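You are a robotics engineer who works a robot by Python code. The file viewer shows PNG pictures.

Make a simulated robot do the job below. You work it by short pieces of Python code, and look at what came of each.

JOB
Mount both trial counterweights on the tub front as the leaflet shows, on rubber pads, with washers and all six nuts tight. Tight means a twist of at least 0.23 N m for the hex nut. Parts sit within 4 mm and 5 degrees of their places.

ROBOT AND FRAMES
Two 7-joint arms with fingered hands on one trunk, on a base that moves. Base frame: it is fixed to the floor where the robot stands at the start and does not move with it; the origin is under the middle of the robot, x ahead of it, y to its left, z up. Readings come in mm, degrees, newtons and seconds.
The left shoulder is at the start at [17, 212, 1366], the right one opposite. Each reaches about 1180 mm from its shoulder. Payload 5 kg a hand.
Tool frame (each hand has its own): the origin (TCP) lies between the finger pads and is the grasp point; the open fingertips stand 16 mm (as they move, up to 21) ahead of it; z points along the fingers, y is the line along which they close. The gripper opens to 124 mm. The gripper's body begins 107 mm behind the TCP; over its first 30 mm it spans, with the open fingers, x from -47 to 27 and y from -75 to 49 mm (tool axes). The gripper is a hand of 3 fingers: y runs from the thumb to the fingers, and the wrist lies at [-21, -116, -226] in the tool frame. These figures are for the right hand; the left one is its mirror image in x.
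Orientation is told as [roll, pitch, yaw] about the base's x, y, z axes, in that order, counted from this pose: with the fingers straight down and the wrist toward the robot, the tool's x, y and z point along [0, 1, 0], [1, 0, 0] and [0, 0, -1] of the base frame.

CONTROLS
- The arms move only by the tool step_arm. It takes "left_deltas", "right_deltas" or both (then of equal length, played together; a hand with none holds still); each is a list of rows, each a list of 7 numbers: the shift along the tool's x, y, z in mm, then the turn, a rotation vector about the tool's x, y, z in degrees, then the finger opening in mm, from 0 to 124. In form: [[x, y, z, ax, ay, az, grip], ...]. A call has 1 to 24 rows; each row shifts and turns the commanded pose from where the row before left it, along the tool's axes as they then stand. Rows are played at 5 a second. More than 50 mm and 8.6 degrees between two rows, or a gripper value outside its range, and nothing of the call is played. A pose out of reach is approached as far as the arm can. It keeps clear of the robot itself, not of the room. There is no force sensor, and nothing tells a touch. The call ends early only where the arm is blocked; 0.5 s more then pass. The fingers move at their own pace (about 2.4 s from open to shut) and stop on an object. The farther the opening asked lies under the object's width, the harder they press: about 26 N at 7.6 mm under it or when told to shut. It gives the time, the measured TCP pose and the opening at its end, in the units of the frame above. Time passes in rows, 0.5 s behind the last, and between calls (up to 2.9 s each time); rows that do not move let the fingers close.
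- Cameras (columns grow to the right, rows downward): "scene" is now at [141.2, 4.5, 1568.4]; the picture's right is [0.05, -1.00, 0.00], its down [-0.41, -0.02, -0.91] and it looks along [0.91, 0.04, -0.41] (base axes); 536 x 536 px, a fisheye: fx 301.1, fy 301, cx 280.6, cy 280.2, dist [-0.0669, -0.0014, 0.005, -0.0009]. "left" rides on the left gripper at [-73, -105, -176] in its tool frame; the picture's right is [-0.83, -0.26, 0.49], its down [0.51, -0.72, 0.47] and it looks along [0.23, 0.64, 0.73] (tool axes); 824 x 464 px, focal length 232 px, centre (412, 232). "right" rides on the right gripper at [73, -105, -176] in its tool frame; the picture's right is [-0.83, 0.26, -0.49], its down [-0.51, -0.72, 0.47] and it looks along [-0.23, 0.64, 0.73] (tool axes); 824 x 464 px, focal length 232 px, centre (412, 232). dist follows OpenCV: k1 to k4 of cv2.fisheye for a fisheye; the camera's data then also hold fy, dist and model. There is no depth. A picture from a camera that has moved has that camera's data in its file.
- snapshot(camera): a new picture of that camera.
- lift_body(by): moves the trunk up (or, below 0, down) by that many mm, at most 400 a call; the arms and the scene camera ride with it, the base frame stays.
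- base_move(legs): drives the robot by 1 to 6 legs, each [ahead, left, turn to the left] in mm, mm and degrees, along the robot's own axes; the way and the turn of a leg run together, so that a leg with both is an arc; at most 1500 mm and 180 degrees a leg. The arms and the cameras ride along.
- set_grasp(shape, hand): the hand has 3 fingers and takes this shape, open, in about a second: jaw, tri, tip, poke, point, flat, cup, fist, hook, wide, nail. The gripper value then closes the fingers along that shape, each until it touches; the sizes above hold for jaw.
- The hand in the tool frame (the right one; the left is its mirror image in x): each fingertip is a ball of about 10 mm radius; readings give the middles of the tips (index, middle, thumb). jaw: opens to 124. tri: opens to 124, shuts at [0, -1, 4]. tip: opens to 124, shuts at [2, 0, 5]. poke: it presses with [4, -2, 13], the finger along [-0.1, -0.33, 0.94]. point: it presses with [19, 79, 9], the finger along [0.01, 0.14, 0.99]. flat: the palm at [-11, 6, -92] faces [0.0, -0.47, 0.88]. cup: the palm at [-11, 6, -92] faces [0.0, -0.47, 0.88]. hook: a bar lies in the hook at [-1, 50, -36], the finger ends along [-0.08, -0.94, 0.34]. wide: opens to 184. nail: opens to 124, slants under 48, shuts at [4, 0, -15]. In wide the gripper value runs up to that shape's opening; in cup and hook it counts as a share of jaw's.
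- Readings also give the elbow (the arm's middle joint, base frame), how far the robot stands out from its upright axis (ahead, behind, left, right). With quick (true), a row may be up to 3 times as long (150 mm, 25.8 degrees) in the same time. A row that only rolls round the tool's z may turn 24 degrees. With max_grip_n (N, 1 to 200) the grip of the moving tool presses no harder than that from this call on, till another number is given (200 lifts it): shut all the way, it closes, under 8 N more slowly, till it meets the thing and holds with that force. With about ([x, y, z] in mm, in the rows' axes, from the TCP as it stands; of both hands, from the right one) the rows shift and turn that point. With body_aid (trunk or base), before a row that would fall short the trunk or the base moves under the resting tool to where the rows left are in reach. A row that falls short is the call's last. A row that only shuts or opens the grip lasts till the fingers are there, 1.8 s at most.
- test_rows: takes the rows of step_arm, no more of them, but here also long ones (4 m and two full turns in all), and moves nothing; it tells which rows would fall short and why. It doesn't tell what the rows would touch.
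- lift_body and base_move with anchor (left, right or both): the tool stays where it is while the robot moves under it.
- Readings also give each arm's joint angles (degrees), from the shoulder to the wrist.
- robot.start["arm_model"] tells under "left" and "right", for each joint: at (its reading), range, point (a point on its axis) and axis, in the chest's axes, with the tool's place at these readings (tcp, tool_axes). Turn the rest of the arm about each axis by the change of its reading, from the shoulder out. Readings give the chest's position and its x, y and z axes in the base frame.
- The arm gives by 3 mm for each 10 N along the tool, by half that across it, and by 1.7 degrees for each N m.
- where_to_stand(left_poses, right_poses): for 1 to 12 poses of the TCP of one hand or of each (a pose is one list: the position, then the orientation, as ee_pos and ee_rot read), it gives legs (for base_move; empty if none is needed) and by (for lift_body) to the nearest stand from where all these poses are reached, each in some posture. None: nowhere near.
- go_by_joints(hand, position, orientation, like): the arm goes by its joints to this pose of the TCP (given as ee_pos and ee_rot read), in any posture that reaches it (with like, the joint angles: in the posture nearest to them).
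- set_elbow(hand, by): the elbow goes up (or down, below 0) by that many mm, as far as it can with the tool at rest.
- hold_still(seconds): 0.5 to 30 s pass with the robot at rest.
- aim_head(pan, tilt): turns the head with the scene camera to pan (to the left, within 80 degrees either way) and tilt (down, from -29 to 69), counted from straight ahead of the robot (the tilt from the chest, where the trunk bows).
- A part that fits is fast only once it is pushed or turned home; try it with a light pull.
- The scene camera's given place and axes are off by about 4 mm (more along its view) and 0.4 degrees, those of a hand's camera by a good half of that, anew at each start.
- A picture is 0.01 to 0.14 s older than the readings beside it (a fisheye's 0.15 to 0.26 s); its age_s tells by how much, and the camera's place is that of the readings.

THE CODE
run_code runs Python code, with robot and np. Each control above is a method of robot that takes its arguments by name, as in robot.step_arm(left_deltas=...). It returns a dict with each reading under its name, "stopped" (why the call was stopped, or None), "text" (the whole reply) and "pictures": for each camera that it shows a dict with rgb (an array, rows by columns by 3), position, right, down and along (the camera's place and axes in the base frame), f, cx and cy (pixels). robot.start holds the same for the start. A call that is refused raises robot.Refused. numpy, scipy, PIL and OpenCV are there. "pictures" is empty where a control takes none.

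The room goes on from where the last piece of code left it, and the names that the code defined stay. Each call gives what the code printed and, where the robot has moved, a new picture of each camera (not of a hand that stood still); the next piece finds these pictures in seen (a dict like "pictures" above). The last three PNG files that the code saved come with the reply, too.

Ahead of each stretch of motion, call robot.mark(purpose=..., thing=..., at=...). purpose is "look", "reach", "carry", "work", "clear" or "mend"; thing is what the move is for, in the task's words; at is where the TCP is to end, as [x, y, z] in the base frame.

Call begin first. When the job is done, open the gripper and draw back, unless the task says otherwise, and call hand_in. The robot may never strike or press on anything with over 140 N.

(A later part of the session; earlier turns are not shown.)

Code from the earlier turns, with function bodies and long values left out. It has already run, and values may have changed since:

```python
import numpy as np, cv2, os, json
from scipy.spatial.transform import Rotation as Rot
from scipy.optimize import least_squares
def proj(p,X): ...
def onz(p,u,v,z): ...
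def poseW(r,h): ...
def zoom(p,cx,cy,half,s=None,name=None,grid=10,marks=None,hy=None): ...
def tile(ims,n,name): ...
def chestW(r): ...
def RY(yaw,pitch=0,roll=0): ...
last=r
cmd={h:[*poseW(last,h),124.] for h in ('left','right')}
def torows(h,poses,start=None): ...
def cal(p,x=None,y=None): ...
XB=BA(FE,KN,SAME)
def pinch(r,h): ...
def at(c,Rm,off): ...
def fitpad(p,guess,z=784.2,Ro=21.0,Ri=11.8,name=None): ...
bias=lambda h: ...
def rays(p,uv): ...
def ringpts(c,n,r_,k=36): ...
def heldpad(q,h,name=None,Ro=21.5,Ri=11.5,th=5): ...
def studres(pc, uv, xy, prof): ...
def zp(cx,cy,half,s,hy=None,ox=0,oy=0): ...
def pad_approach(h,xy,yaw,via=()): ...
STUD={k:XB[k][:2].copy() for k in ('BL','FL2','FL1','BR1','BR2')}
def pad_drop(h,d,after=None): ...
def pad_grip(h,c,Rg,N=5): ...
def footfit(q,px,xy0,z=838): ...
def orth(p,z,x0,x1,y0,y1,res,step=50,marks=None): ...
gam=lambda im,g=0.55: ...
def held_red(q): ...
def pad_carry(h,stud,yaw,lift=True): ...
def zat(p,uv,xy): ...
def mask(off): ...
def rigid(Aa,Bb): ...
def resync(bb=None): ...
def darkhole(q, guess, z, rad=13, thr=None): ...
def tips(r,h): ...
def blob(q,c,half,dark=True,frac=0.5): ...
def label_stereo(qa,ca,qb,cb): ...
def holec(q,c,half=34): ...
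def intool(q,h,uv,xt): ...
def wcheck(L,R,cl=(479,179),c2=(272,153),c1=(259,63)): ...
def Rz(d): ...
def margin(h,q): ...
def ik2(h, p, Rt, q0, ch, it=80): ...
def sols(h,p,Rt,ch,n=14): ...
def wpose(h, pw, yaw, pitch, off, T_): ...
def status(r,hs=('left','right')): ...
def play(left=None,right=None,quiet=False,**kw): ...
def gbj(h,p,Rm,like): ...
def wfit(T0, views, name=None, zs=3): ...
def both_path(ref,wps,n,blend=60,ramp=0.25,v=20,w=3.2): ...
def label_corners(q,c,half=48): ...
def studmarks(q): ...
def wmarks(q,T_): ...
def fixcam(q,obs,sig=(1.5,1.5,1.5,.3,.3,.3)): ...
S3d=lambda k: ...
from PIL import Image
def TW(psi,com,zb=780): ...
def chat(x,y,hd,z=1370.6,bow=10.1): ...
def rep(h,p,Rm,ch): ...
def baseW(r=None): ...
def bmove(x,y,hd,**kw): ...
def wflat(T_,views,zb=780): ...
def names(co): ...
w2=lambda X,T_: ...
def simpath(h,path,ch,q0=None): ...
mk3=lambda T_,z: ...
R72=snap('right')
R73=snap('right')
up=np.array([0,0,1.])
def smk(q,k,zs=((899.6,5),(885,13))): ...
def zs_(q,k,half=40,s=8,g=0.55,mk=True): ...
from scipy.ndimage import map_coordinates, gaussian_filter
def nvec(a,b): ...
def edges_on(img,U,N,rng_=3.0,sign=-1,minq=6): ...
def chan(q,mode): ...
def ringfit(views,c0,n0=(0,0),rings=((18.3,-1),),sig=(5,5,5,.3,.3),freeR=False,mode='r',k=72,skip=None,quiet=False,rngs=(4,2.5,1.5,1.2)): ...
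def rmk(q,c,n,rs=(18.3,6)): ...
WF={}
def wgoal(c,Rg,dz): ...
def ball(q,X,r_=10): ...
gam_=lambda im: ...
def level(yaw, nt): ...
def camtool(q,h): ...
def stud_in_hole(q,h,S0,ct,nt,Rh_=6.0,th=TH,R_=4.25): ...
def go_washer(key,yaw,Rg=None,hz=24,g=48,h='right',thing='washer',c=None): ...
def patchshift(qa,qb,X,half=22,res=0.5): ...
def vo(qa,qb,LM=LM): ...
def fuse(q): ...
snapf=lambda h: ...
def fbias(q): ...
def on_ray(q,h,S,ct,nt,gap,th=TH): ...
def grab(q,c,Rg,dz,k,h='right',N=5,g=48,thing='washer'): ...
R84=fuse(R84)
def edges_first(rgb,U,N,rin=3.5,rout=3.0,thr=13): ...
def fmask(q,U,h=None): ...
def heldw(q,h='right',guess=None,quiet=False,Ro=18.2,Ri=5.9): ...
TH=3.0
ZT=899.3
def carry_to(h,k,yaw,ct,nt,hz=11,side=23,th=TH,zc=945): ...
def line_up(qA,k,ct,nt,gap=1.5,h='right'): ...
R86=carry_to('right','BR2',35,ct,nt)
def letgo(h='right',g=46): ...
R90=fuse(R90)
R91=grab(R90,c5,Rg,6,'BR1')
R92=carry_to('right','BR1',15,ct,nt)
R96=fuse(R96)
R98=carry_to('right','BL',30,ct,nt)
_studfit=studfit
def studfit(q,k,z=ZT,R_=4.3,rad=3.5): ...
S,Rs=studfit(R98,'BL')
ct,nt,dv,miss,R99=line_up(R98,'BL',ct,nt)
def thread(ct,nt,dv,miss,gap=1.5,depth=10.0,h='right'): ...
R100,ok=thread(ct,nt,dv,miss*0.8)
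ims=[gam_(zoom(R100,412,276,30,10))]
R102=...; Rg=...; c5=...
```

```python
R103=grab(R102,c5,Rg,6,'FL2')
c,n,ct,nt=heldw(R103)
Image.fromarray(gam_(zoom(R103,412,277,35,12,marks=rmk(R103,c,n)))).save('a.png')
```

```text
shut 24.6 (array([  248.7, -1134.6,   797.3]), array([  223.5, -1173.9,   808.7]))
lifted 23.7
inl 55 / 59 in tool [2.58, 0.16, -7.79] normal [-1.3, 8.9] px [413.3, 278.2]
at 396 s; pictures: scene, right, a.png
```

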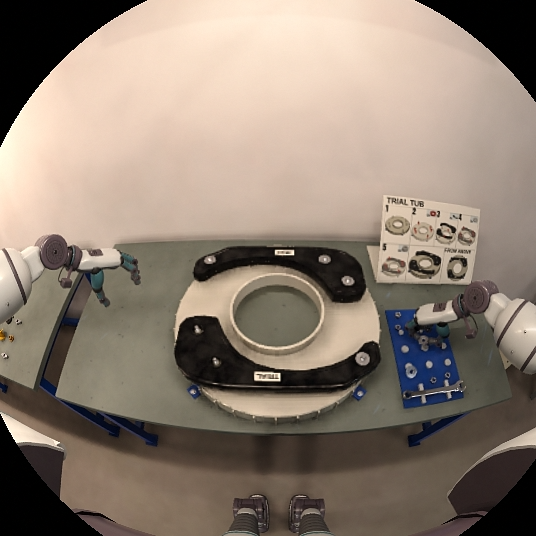

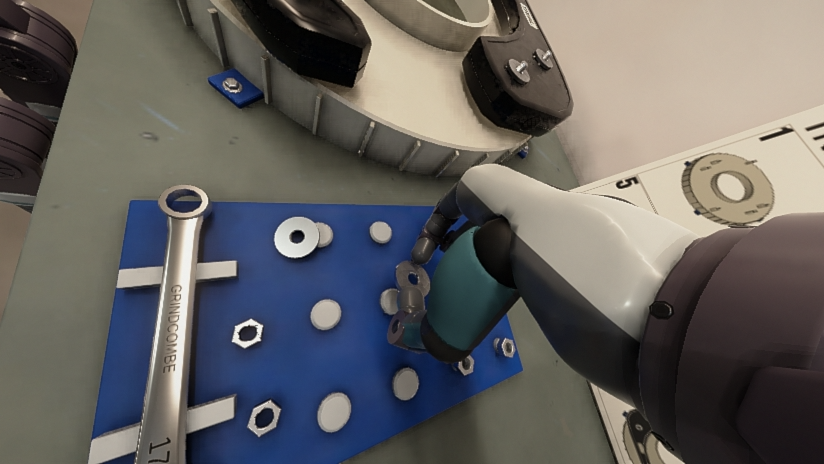

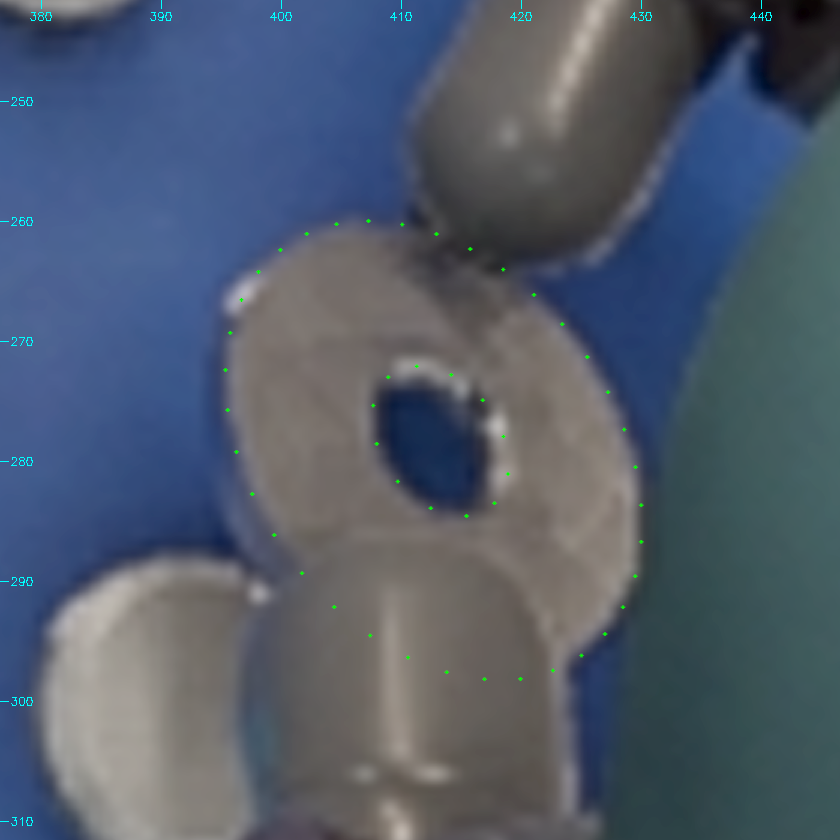

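```python
R104=carry_to('right','FL2',50,ct,nt)
ct,nt,dv,miss,R105=line_up(R104,'FL2',ct,nt)
```

```text
t 400.4 g 24.4 bias [-3.8  0.1 -1.7]
inl 49 / 60 in tool [2.71, -0.23, -7.43] normal [-2.3, 7.8] px [412.8, 278.6]
c [237.23, -513.15, 899.3] tilt 0.0 toward 93 R [4.4] inl 23 / 27 med 0.14
c [237.35, -513.22, 899.3] tilt 0.0 toward -160 R [4.3] inl 13 / 13 med 0.09
stud px [387.8, 271.5]
stud seen [238.23, -513.89, 898.14] shift [0.75, 0.75, 0.0] score 346 17
miss [0.8 0.8 0. ]
at 402 s; pictures: scene, right, a.png
```

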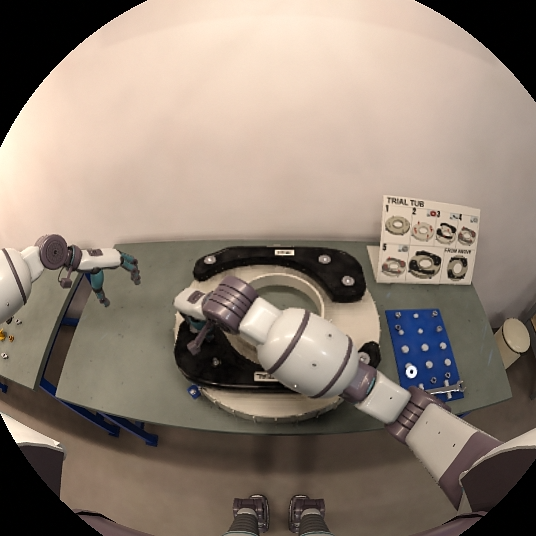

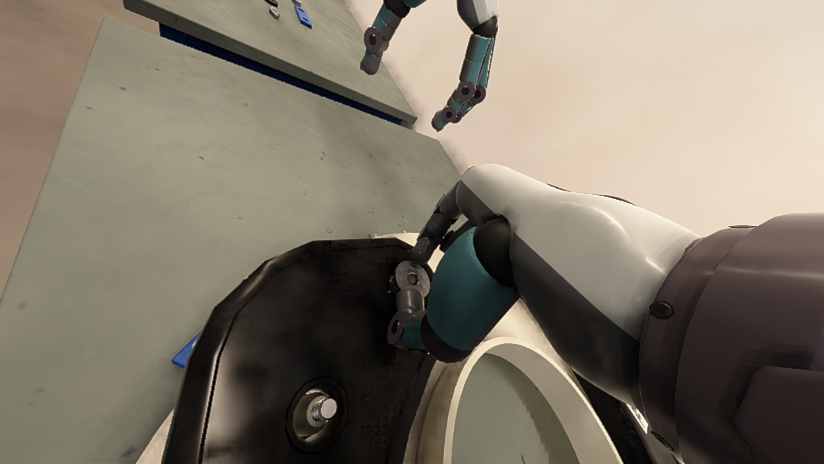

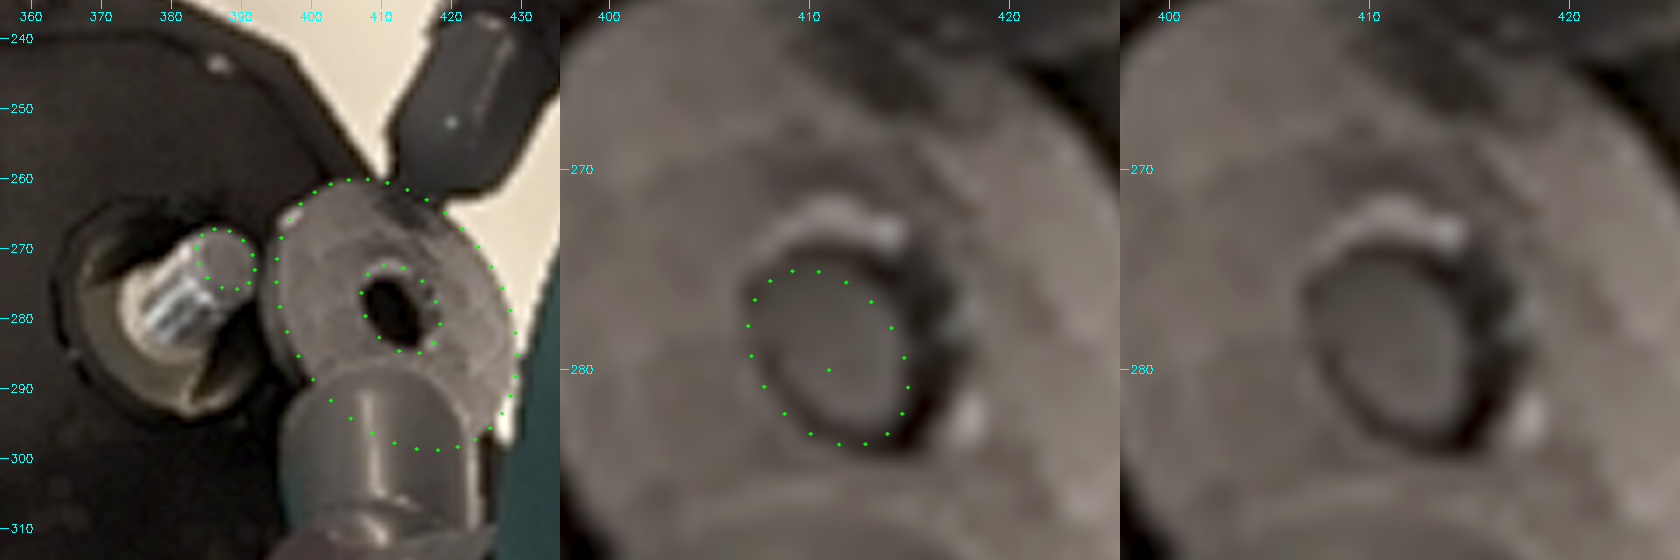

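```python
R106,ok=thread(ct,nt,dv,miss*1.3,depth=8.5); print(ok); ims=[gam_(zoom(R106,412,276,30,10))]
n4=WF['W4'][1]; ax=np.cross(up,n4); Rg4=Rot.from_rotvec(ax/np.linalg.norm(ax)*np.radians(18)).as_matrix()@RY(100,-1)
print(ik2('right',wgoal(WF['W4'][0],Rg4,4),Rg4,last['right_joint angles'],chestW(last)))
if ok:
    R107=letgo()
    cw,nw,_=ringfit([R107],[238,-513.5,891],rings=((18.2,-1),),sig=(3,3,3,.05,.05),skip=fmask); ims.append(gam_(zoom(R107,411,276,30,10,marks=rmk(R107,cw,nw))))
    R108,Rg=go_washer('W4',100,Rg=Rg4,hz=26); R108=fuse(R108)
    c5,n5,_=ringfit([R108],WF['W4'][0],n0=n4[:2]/n4[2],sig=(5,5,1.0,.05,.05),rings=((18.2,-1),),skip=fmask); ims.append(gam_(zoom(R108,405,283,30,10,marks=rmk(R108,c5,n5))))
tile(ims,3,'a.png')
```

```text
inl 61 / 67 in tool [3.97, -0.26, -7.13] normal [-3.2, 5.7] px [411.5, 278.1]
moved in the pinch [ 1.3 -0.   0.3] tilt change [-0.8 -2.1] underside [ 237.3 -512.4  889.5] bias [-4.2 -1.1 -3.1] g 25.0
True
(array([  29. ,   75.7,  -55.2,  105.1,  114.2,  -40.9, -108.3]), np.float64(4.335137581860752e-13))
c [236.85, -514.25, 892.24] tilt 0.3 toward -122 R [18.2] inl 66 / 68 med 0.06
t409.1 right p [  147.  -1103.1   808.5] rpy [-17.8  -1.7 100.8] dp [-1.3 -1.3  1.2] dr [-0.17, 0.16, 0.36] g 48.7 tips [[2.9, 34.8, -13.8], [-13.6, -4.4, -57.2], [3.2, -35.6, -16.4]]
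c [146.33, -1099.98, 795.61] tilt 20.1 toward -173 R [18.2] inl 60 / 60 med 0.08
at 409 s; pictures: scene, right, a.png
```

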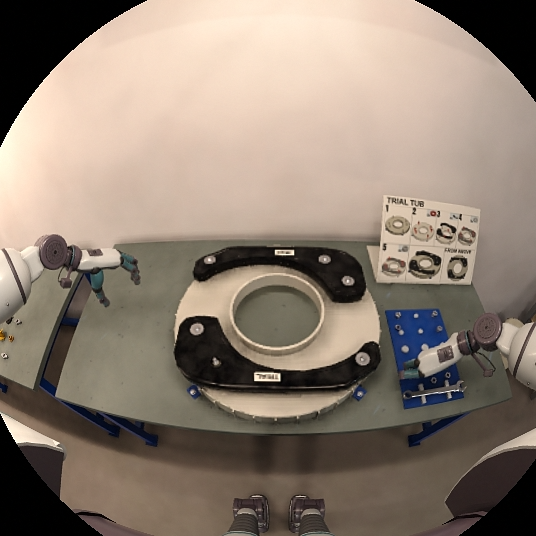

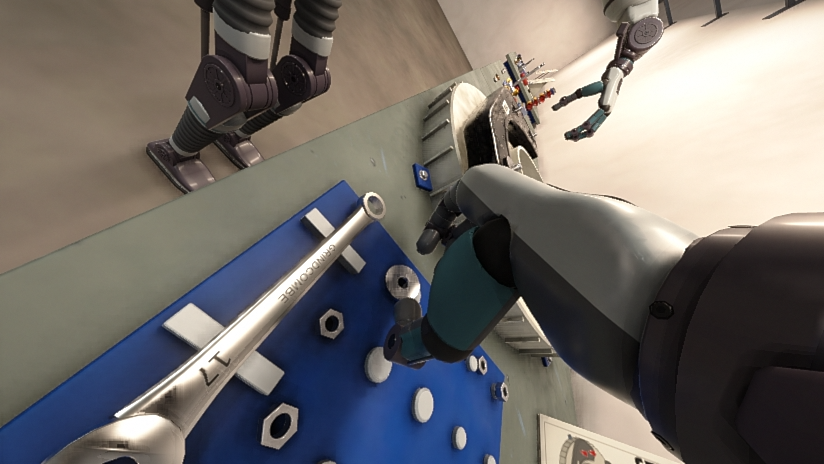

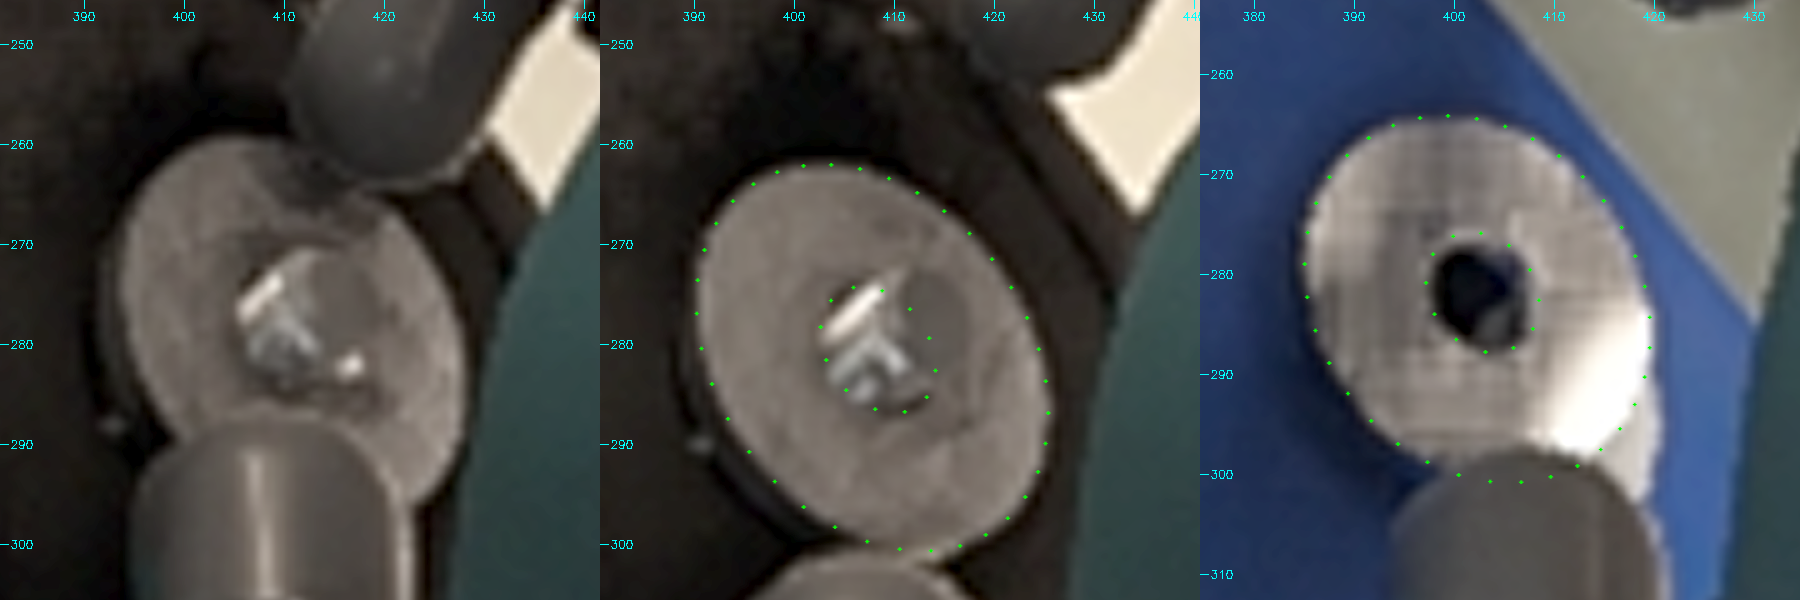

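```python
R109=grab(R108,c5,Rg,4.5,'FL1')
c,n,ct,nt=heldw(R109)
Image.fromarray(gam_(zoom(R109,412,277,35,12,marks=rmk(R109,c,n)))).save('a.png')
```

```text
shut 26.8 (array([  141.4, -1078.4,   800. ]), array([  150.9, -1126.2,   801.4]))
lifted 26.8
inl 35 / 63 in tool [4.16, -0.17, -7.74] normal [-10.7, 5.2] px [411.7, 277.7]
at 413 s; pictures: scene, right, a.png
```

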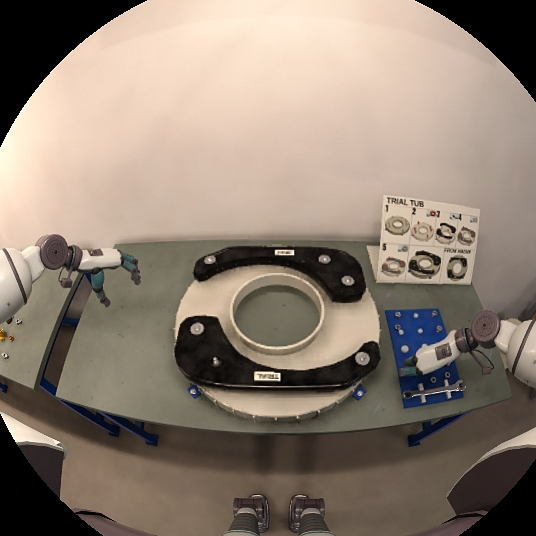

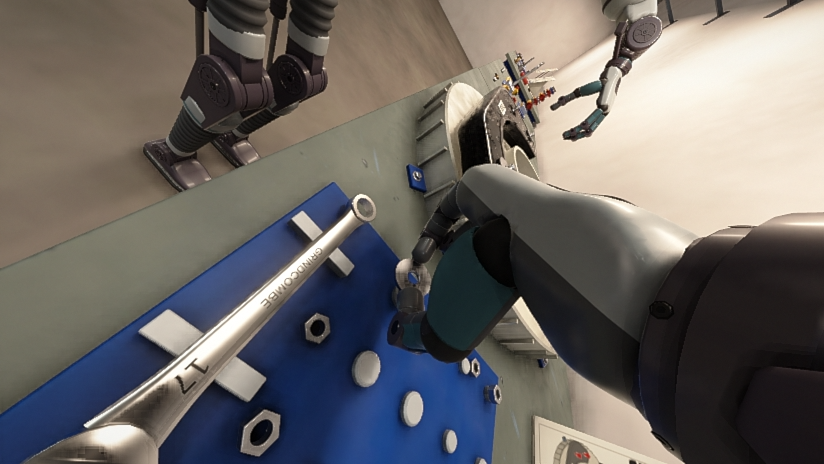

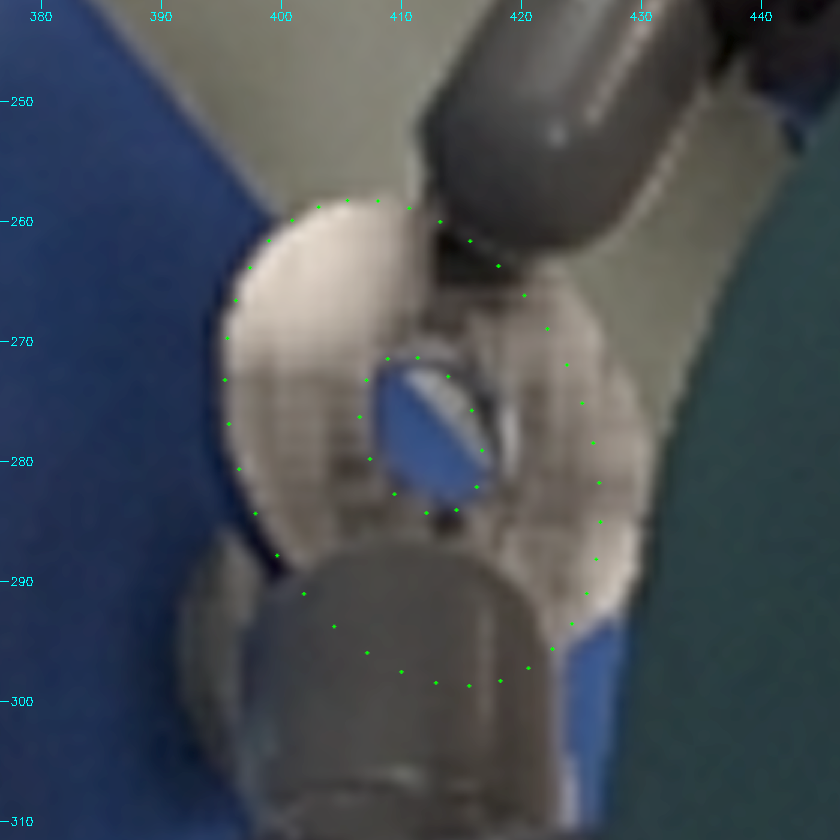

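```python
ct=np.array([3.0,0.7,-8.4]); nt=np.array([0,0.04,-1]); nt/=np.linalg.norm(nt)
R110=carry_to('right','FL1',75,ct,nt)
c,n,ct,nt=heldw(R110)
Image.fromarray(gam_(zoom(R110,400,277,40,10,marks=rmk(R110,c,n)))).save('a.png')
```

```text
t 416.6 g 25.6 bias [-2.7 -2.4 -2.8]
inl 54 / 62 in tool [3.49, 0.12, -8.24] normal [-1.1, 1.8] px [412.7, 277.6]
at 417 s; pictures: scene, right, a.png
```

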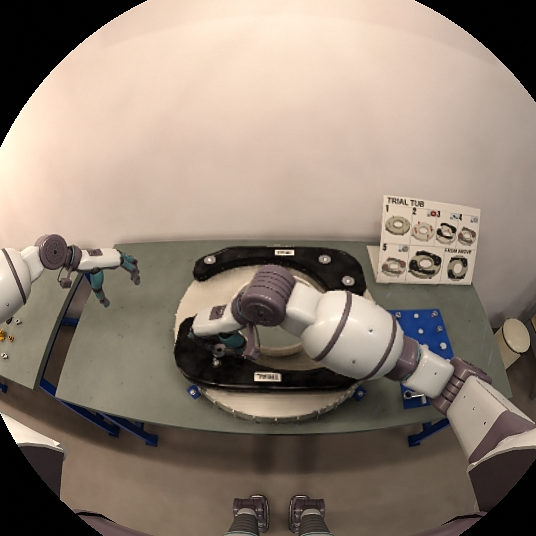

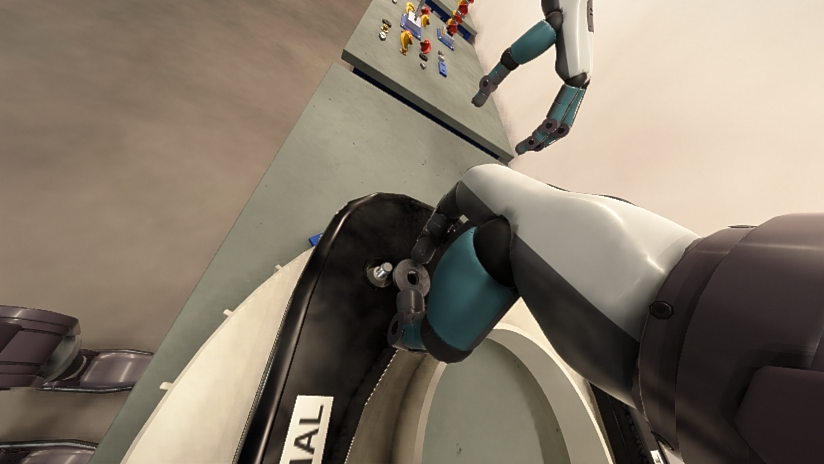

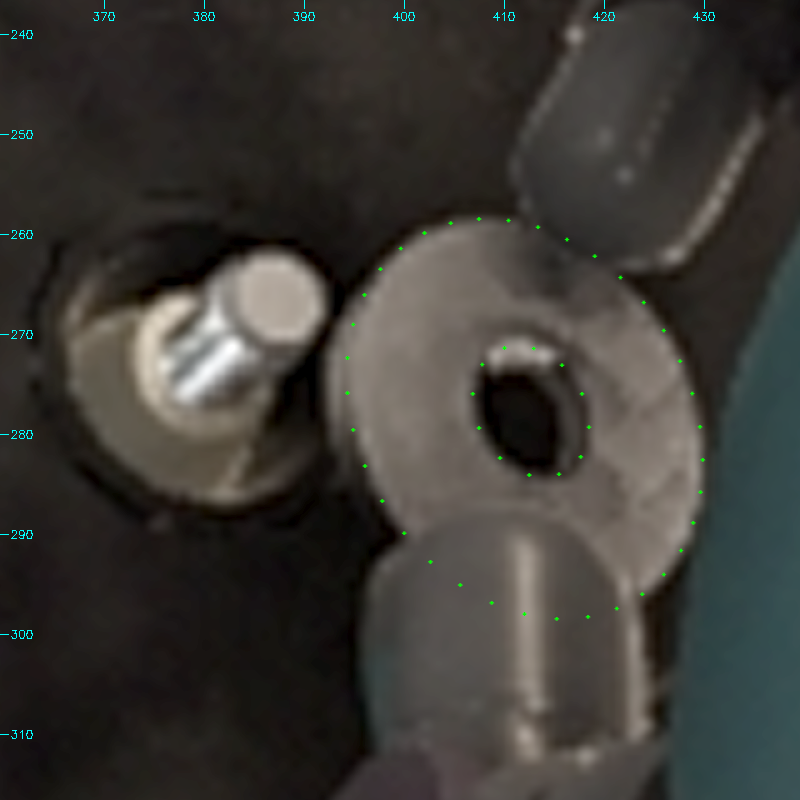

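```python
ct,nt,dv,miss,R111=line_up(R110,'FL1',ct,nt)
```

```text
inl 54 / 62 in tool [3.49, 0.09, -8.22] normal [-1.2, 1.8] px [412.6, 277.6]
c [147.73, -572.66, 899.3] tilt 0.0 toward 116 R [4.22] inl 36 / 36 med 0.02
c [147.73, -572.81, 899.3] tilt 0.0 toward -153 R [4.3] inl 14 / 14 med 0.02
stud px [387.5, 266.4]
stud seen [147.48, -572.84, 898.05] shift [-0.25, -0.5, 0.0] score 385 16
miss [-0.3 -0.5  0. ]
at 418 s; pictures: scene, right, a.png
```

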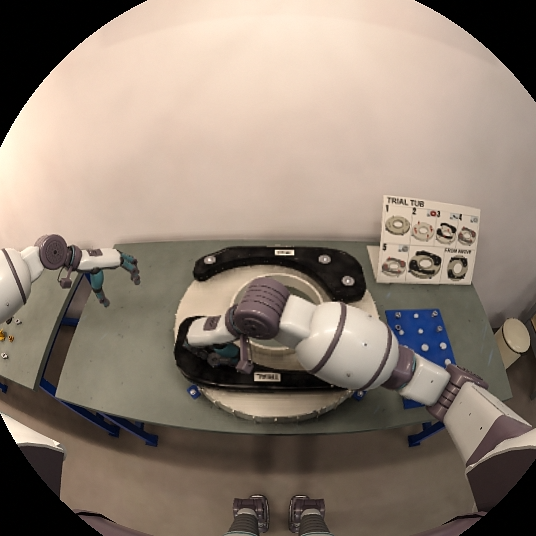

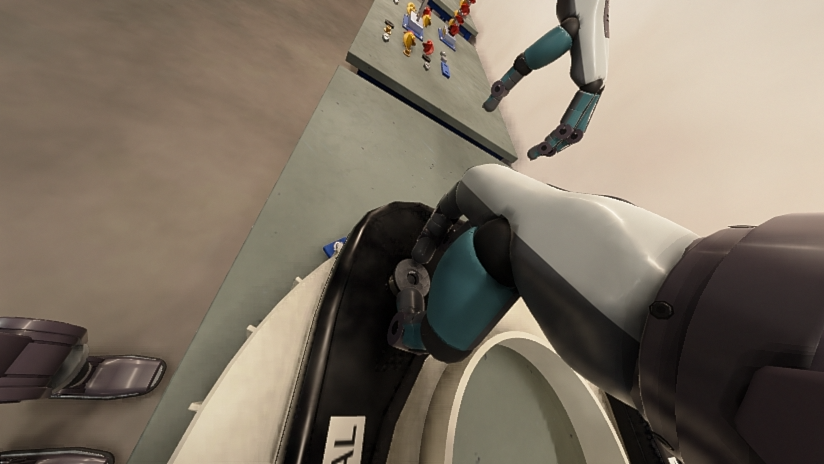

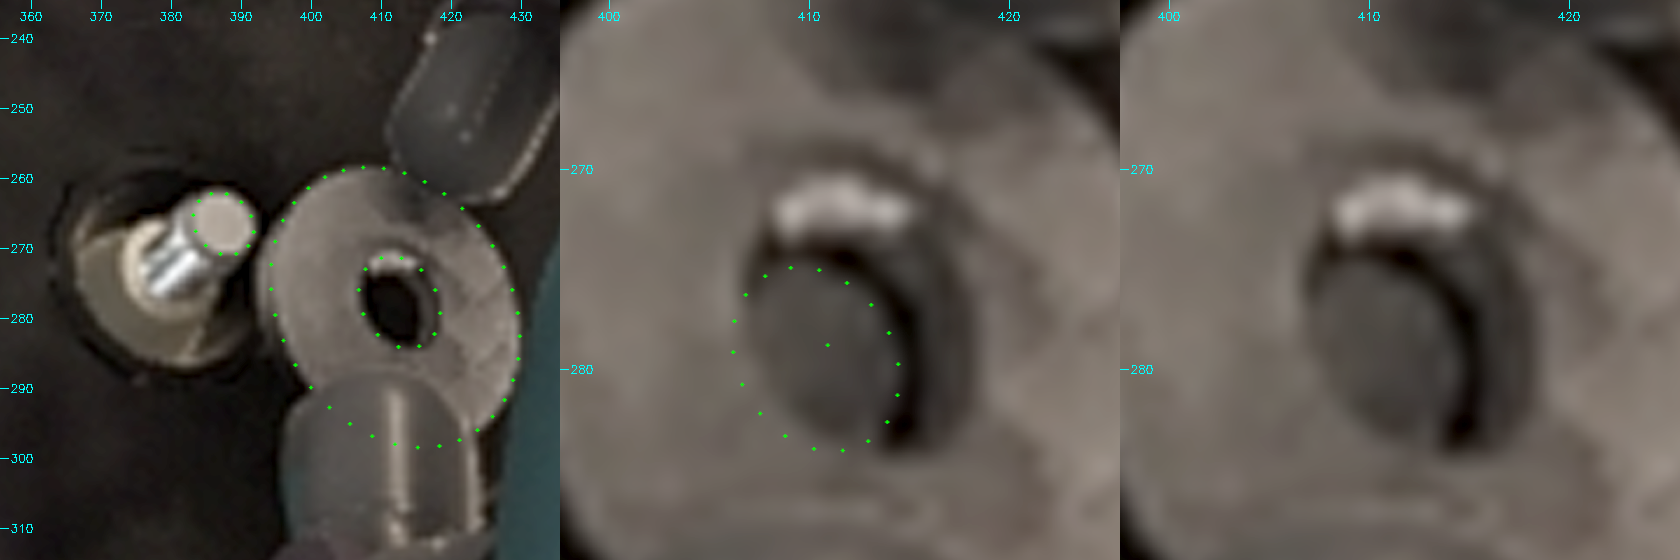

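```python
R112,ok=thread(ct,nt,dv,miss); print(ok); ims=[gam_(zoom(R112,412,276,30,10))]
if ok:
    R113=letgo()
    cw,nw,_=ringfit([R113],[147.7,-573,891],rings=((18.2,-1),),sig=(3,3,3,.05,.05),skip=fmask); ims.append(gam_(zoom(R113,411,276,30,10,marks=rmk(R113,cw,nw))))
tile(ims,2,'a.png')
tile([zoom(R103,248,333,28,10),zoom(R103,264,418,28,10),zoom(R109,260,432,30,9)[:560,:560] if False else zoom(R108,280,425,28,10),zoom(R96,375,234,28,10),zoom(R96,345,267,28,10),zoom(R96,483,360,28,10)],3,'b.png')
```

```text
inl 49 / 62 in tool [3.43, -0.13, -8.31] normal [-2.1, 0.9] px [412.7, 277.8]
moved in the pinch [-0.1 -0.2 -0.1] tilt change [-0.9 -0.9] underside [ 147.5 -573.1  889.8] bias [-2.8 -2.2 -2.8] g 25.4
True
c [146.43, -573.08, 891.85] tilt 0.3 toward 171 R [18.2] inl 62 / 62 med 0.06
at 421 s; pictures: scene, right, a.png, b.png
```

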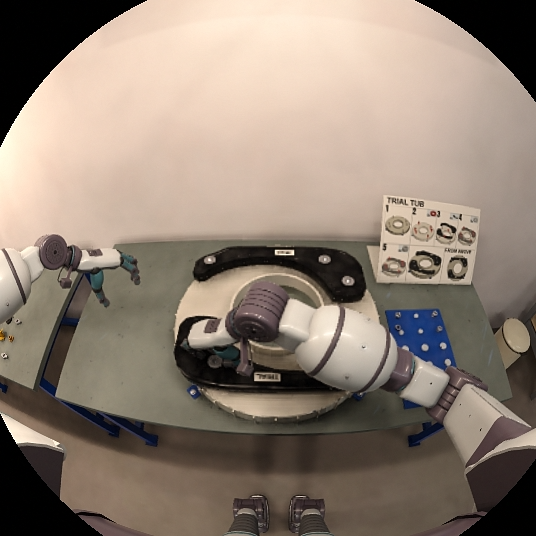

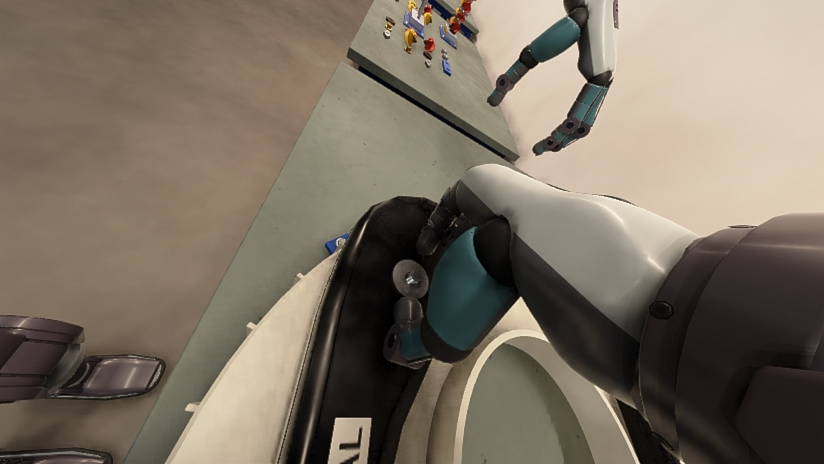

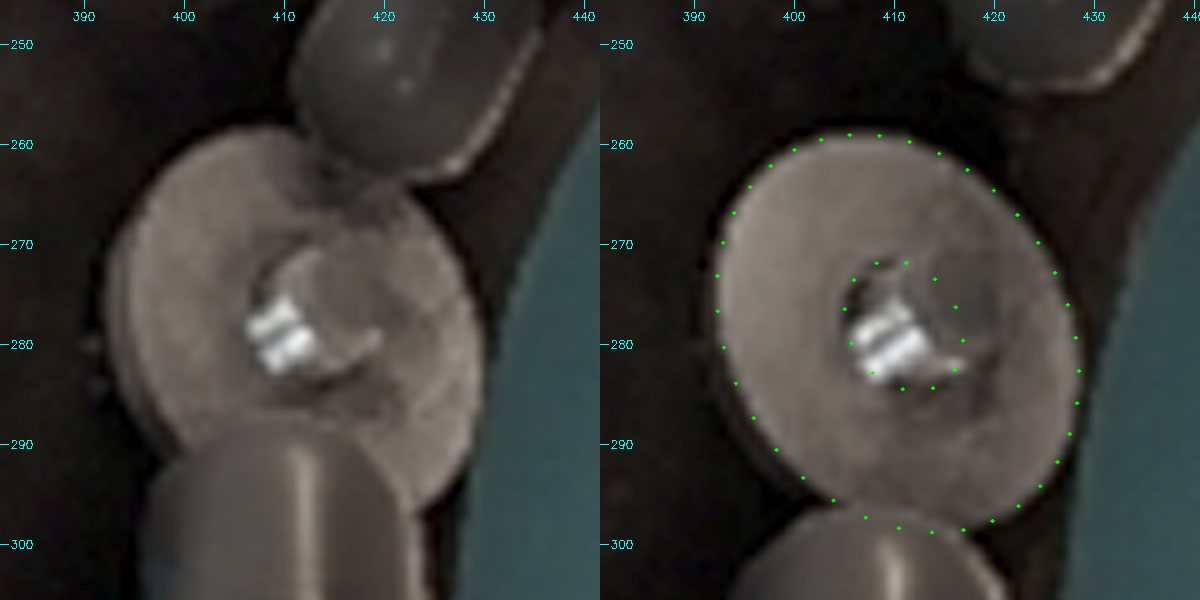

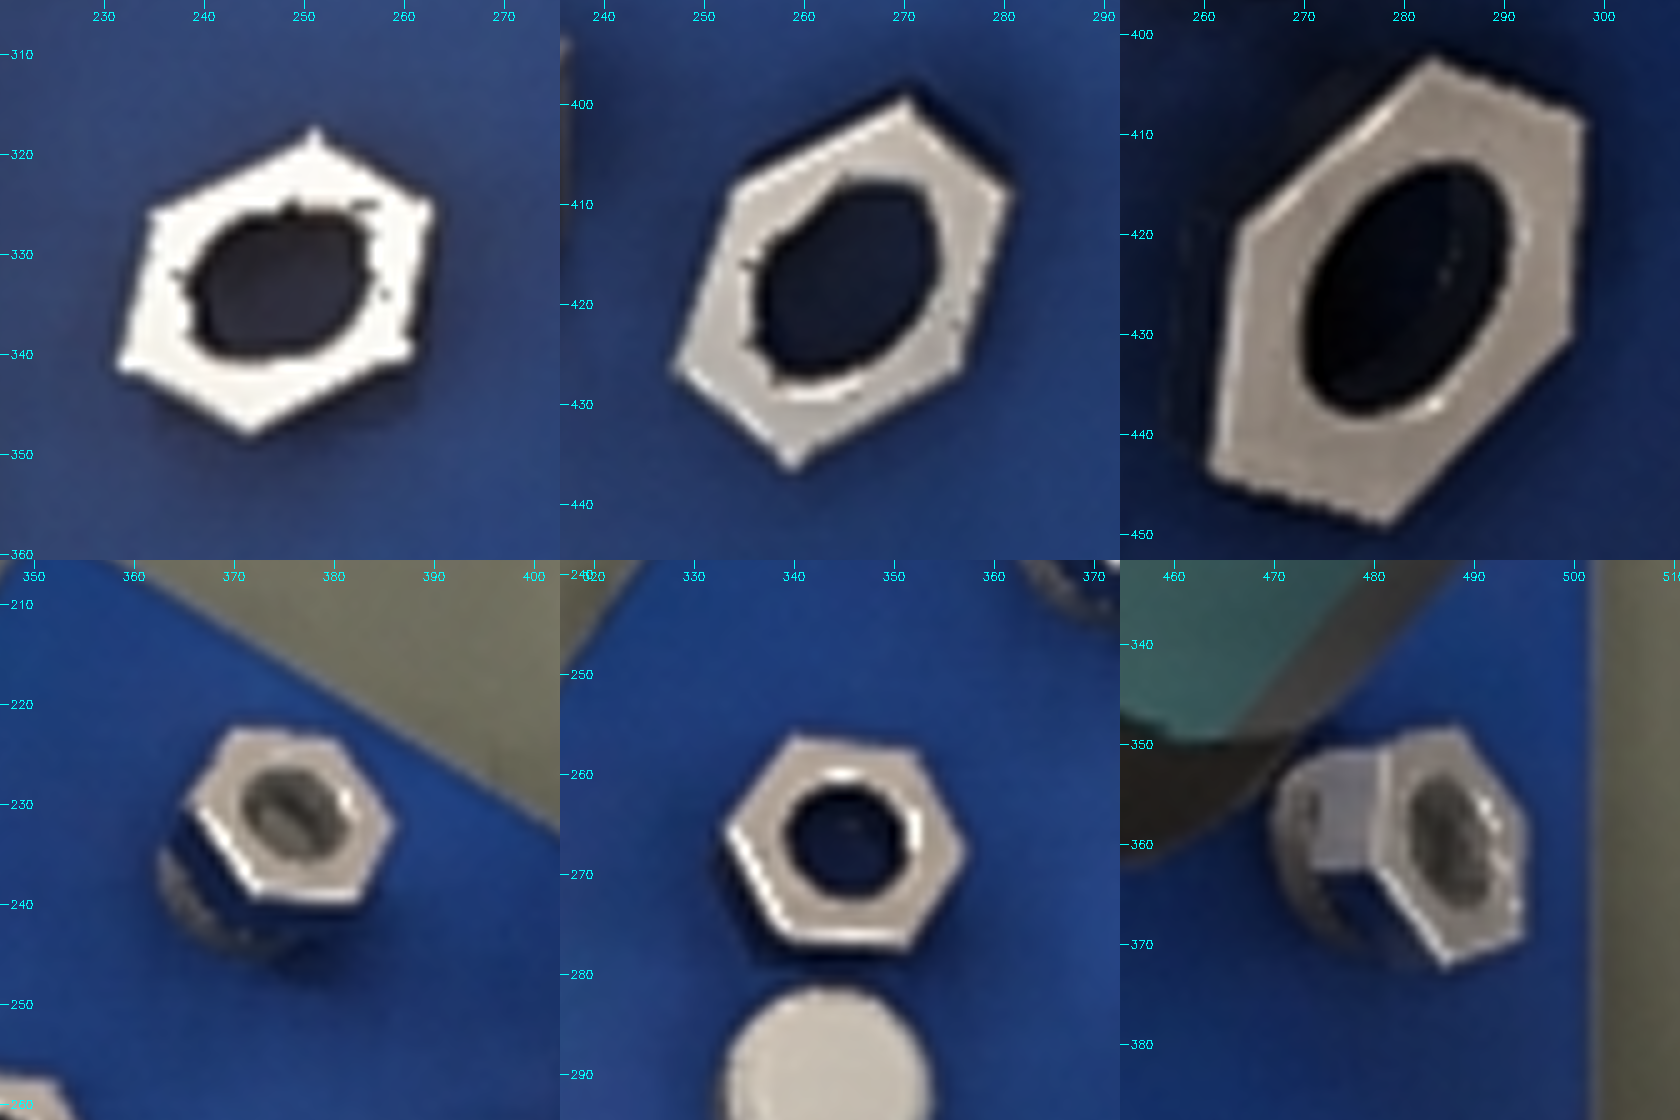

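```python
def hexpts(c,n,ang,af=17.0,m=8,f=0.8):
    e1=np.array([np.cos(np.radians(ang)),np.sin(np.radians(ang)),0]); e1-=n*(e1@n); e1/=np.linalg.norm(e1); e2=np.cross(n,e1); P=[];T_=[]
    for k in range(6):
        a_=np.radians(60*k); u=np.cos(a_)*e1+np.sin(a_)*e2; t=np.cross(n,u)
        for s in np.linspace(-f,f,m): P.append(c+u*af/2+t*s*af/2*np.tan(np.pi/6)); T_.append(t)
    return np.array(P),np.array(T_)
def hexUN(pc,c,n,ang,af=17.0):
    P,T_=hexpts(c,n,ang,af); U=proj(pc,P); D=proj(pc,P+T_*0.1)-U; N=np.c_[D[:,1],-D[:,0]]; N/=np.linalg.norm(N,axis=1)[:,None]
    return U,N*np.sign(((U-U.mean(0))*N).sum(1))[:,None]
def circUN(pc,c,n,r_,k=24):
    U=proj(pc,ringpts(c,n,r_,k)); D=np.roll(U,-1,0)-np.roll(U,1,0); N=np.c_[D[:,1],-D[:,0]]; N/=np.linalg.norm(N,axis=1)[:,None]
    return U,N*np.sign(((U-U.mean(0))*N).sum(1))[:,None]
def hexfit(views,c0,ang0=None,n0=(0,0),sig=(3,3,1,.02,.02),af=17.0,rb=5.1,skip=None,quiet=False,free=False,rad=2.5,sgn=-1,bore=1.0):
    V=[(cal(q),chan(q,'r'),q) for q in views]; c0=np.array(c0,float); n=nvec(*n0); best=None
    pc,img,q=V[0]; smp=lambda P:map_coordinates(img,P.T[::-1],order=1)
    for ang in (np.arange(0,60,5) if ang0 is None else ang0+np.arange(-10,11,5)):
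        U,N=hexUN(pc,c0,n,ang,af); U2,N2=circUN(pc,c0,n,rb); sc_=np.linalg.norm(proj(pc,c0+pc['right'])-proj(pc,c0))
        for du in np.arange(-rad,rad+.1,0.5):
            for dv_ in np.arange(-rad,rad+.1,0.5):
                d=np.array([du,dv_])*sc_; v=np.ones(len(U),bool) if skip is None else ~skip(q,U+d) if False else np.ones(len(U),bool)
                g=smp(U+d-N*0.8)-smp(U+d+N*0.8); g=np.abs(g) if sgn==0 else g
                s=np.clip(g,-20,40).sum()+bore*np.clip(smp(U2+d+N2*0.8)-smp(U2+d-N2*0.8),-20,40).sum()
                if best is None or s>best[0]: best=(s,ang,onz(pc,*(proj(pc,c0)+d),c0[2]))
    x=np.r_[best[2],n0,best[1],af,rb]; x0=np.r_[c0,n0,best[1],af,rb]; sg=np.r_[sig,30,(1,1) if free else (.01,.01)]
    def UN(x,pc): n=nvec(x[3],x[4]); return hexUN(pc,x[:3],n,x[5],x[6]),circUN(pc,x[:3],n,x[7])
    for rg in ((2.5,1.5,1.0,1.0) if len(V)>1 else (1.3,1.0,1.0)):
        E=[]
        for pc,img,q in V:
            for j,(U,N) in enumerate(UN(x,pc)):
                P,ok=edges_on(img,U,N,rg,sgn if j==0 else 1,minq=10)
                if skip is not None: ok&=~skip(q,U)
                if j==1 and not bore: ok[:]=False
                E.append((pc,j,P,N,ok))
        Ef=lambda x:np.concatenate([((UN(x,pc)[j][0]-P)*N).sum(1)[ok] for pc,j,P,N,ok in E])
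        def res(x): e=Ef(x); return np.r_[np.sign(e)*np.sqrt(np.log1p((e/0.35)**2))*0.5,(x-x0)/sg]
        x=least_squares(res,x).x
    e=Ef(x); n=nvec(x[3],x[4])
    if not quiet: print('c',np.round(x[:3],2).tolist(),'flats',round(x[5]%60,1),'tilt',np.round(np.degrees(x[3:5]),1).tolist(),'af,rb',np.round(x[6:],2).tolist(),'inl',(abs(e)<0.4).sum(),'/',len(e))
    return x[:3].copy(),n,x[5]
def hmk(q,c,n,ang): return proj(cal(q),np.vstack([hexpts(c,n,ang,m=4,f=1)[0],ringpts(c,n,5.1,12)]))
NF={}; F=lambda q:q if 'cmd' in q else fuse(q)
for k_,z,vs in (('N1',803.5,[R96,R90,R73][:2]),('N2',795,[R96,R90,R91]),('N3',803.5,[R103,R73,R72]),('N4',803.5,[R96,R73,R72]),('N5',795,[R103,R84,R108]),('N6',795,[R103,R84,R108])):
    print(k_,end=' '); NF[k_]=hexfit([F(q) for q in vs],[*XB[k_][:2],z],sig=(3,3,2,.02,.02),free=True,rad=3)
L113=snapf('left'); u=proj(cal(L113),poseW(last,'right')[0]+[0,0,25])
tile([zoom(F(q),*proj(cal(F(q)),NF[k_][0]),22,10,marks=hmk(F(q),*NF[k_])) for k_,q in (('N1',R96),('N2',R96),('N3',R103),('N4',R96),('N5',R103),('N6',R103))],3,'a.png')
zoom(L113,u[0],max(u[1],70),110,5,'b.png',hy=70)
```

```text
N1 c [347.14, -1099.62, 801.19] flats 28.7 tilt [-0.3, 0.1] af,rb [17.79, 5.0] inl 144 / 144
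N2 c [305.35, -1091.47, 793.41] flats 24.3 tilt [-0.2, -0.2] af,rb [17.58, 5.01] inl 216 / 216
N3 c [345.99, -1241.14, 802.0] flats 3.8 tilt [0.4, 0.1] af,rb [16.78, 5.17] inl 166 / 210
N4 c [286.63, -1239.73, 802.36] flats 29.8 tilt [-0.4, -0.1] af,rb [16.95, 5.19] inl 181 / 216
N5 c [112.8, -1171.23, 793.6] flats 48.6 tilt [-0.4, -0.4] af,rb [16.65, 5.34] inl 164 / 193
N6 c [122.06, -1226.26, 793.48] flats 39.3 tilt [-0.5, -0.1] af,rb [16.85, 5.33] inl 151 / 180
at 421 s; pictures: a.png, b.png
```

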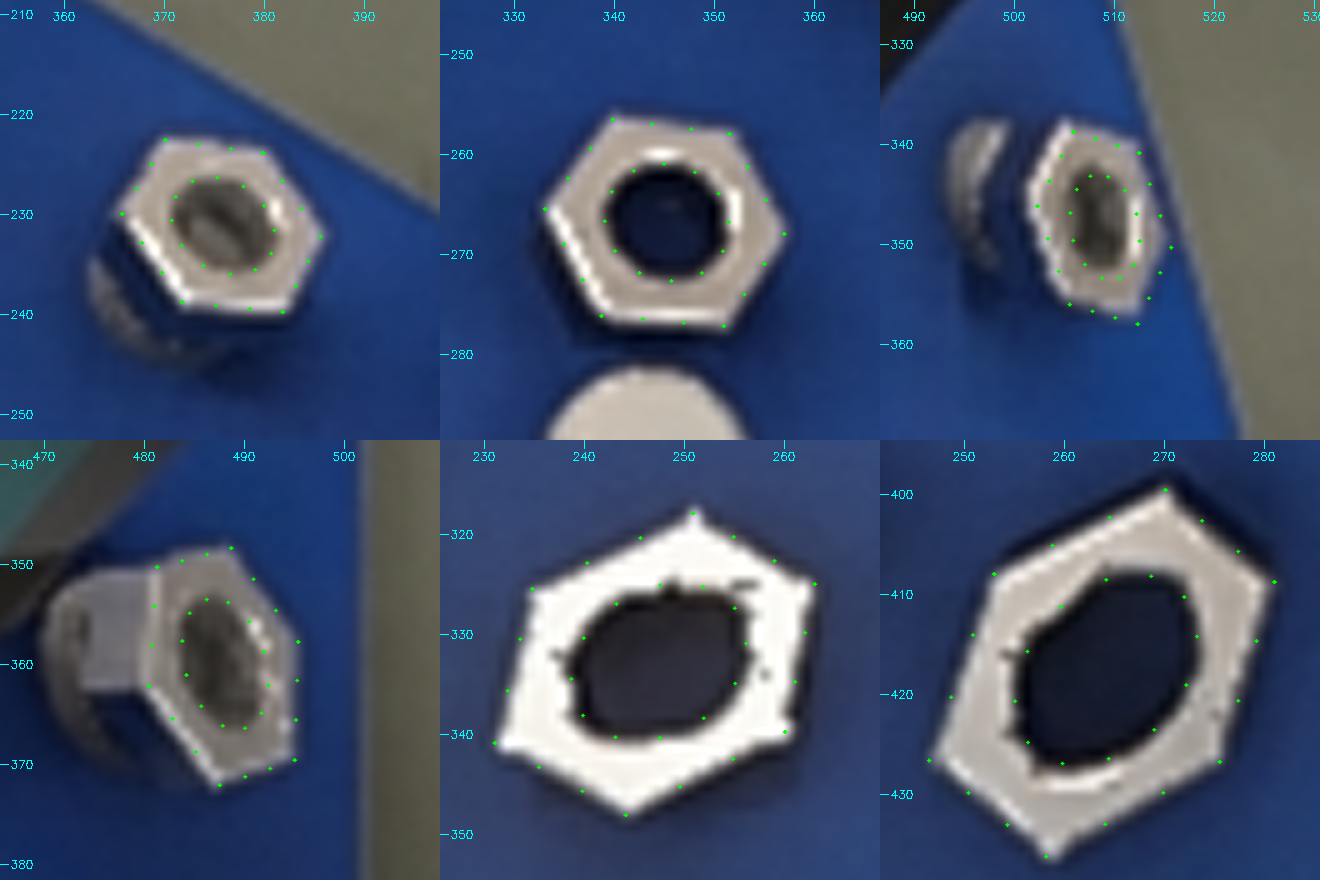

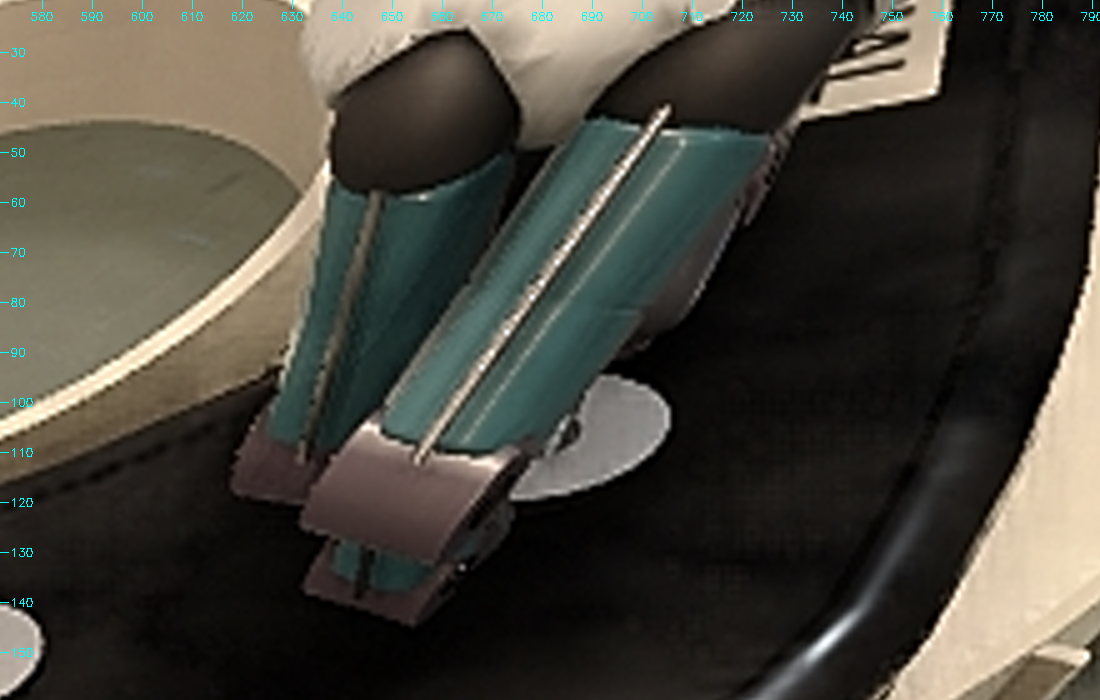

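```python
STUD.update(FR=np.array([154.4,-929.2]),BR2=np.array([407.4,-924.2]),BR1=np.array([497.,-863.8]),BL=np.array([490.,-508.8]),FL2=np.array([237.2,-513.6]),FL1=np.array([147.2,-573.]))
PC={'right':np.array([3.6,-0.8,-15.3]),'left':np.array([-3.6,-0.8,-15.3])}
def reach_yaw(h,k,y0,ys,z=905):
    P=[[at([*STUD[k],z],RY(y),PC[h]),RY(y),30] for y in [y0]+list(ys)]
    t=robot.test_rows(**{h+'_deltas':torows(h,P)}); return t
t=reach_yaw('right','FR',75,range(100,281,20)); print(t['text'])
t=reach_yaw('right','FR',75,range(40,-141,-20)); print(t['text']); print(t.keys())
```

```text
right hand would fall short: row 11 (row 11: joint 3, 7 at its end (1 is at the shoulder); short by 1.0 mm and 3.0 degrees; another posture of the arm reaches the last pose; with body_aid the robot looks for a place from which the rows are in reach)
right fingertips at the last pose, as now bent (base frame): [[1302.0, -730.0, 903.0], [1262.0, -718.0, 946.0], [1249.0, -687.0, 905.0]]
right hand would fall short: row 9, 10, 11 (row 9: joint 6, 7 at its end (1 is at the shoulder); short by 2.0 mm and 13.0 degrees; another posture of the arm reaches the last pose; with body_aid the robot looks for a place from which the rows are in reach)
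right fingertips at the last pose, as now bent (base frame): [[1270.0, -741.0, 903.0], [1260.0, -701.0, 946.0], [1280.0, -675.0, 905.0]]
dict_keys(['stopped', 'text', 'right hand would fall short', 'right fingertips at the last pose, as now bent (base frame)', 'pictures'])
at 421 s; pictures: scene
```

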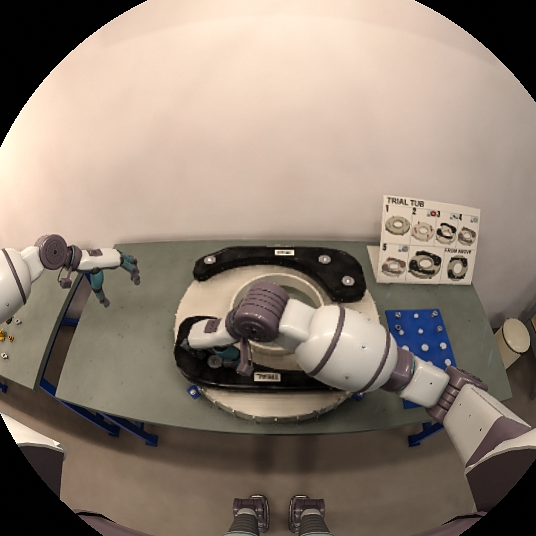

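```python
R114,Rg=go_washer(None,29.8,Rg=RY(29.8,-1),hz=22,g=36,thing='hex nut',c=NF['N4'][0]); R114=fuse(R114)
cn,nn,an=hexfit([R114],NF['N4'][0],ang0=29.8,sig=(3,3,0.5,.02,.02),skip=fmask,af=17.2)
a_,b_=pinch(R114['read'],'right')
Image.fromarray(gam_(zoom(R114,408,277,35,12,marks=np.vstack([hmk(R114,cn,nn,an),ball(R114,a_),ball(R114,b_)])))).save('a.png')
```

```text
t425.6 right p [  286.6 -1244.6   809.9] rpy [-0.1 -0.6 30. ] dp [-1.8 -2.4  0.3] dr [-0.29, 0.3, 0.2] g 35.9 tips [[3.6, 27.8, -15.1], [-12.8, -4.3, -56.8], [3.0, -27.4, -16.6]]
c [286.56, -1238.69, 802.4] flats 30.6 tilt [-0.3, -0.0] af,rb [17.2, 5.1] inl 49 / 53
at 426 s; pictures: scene, right, a.png
```

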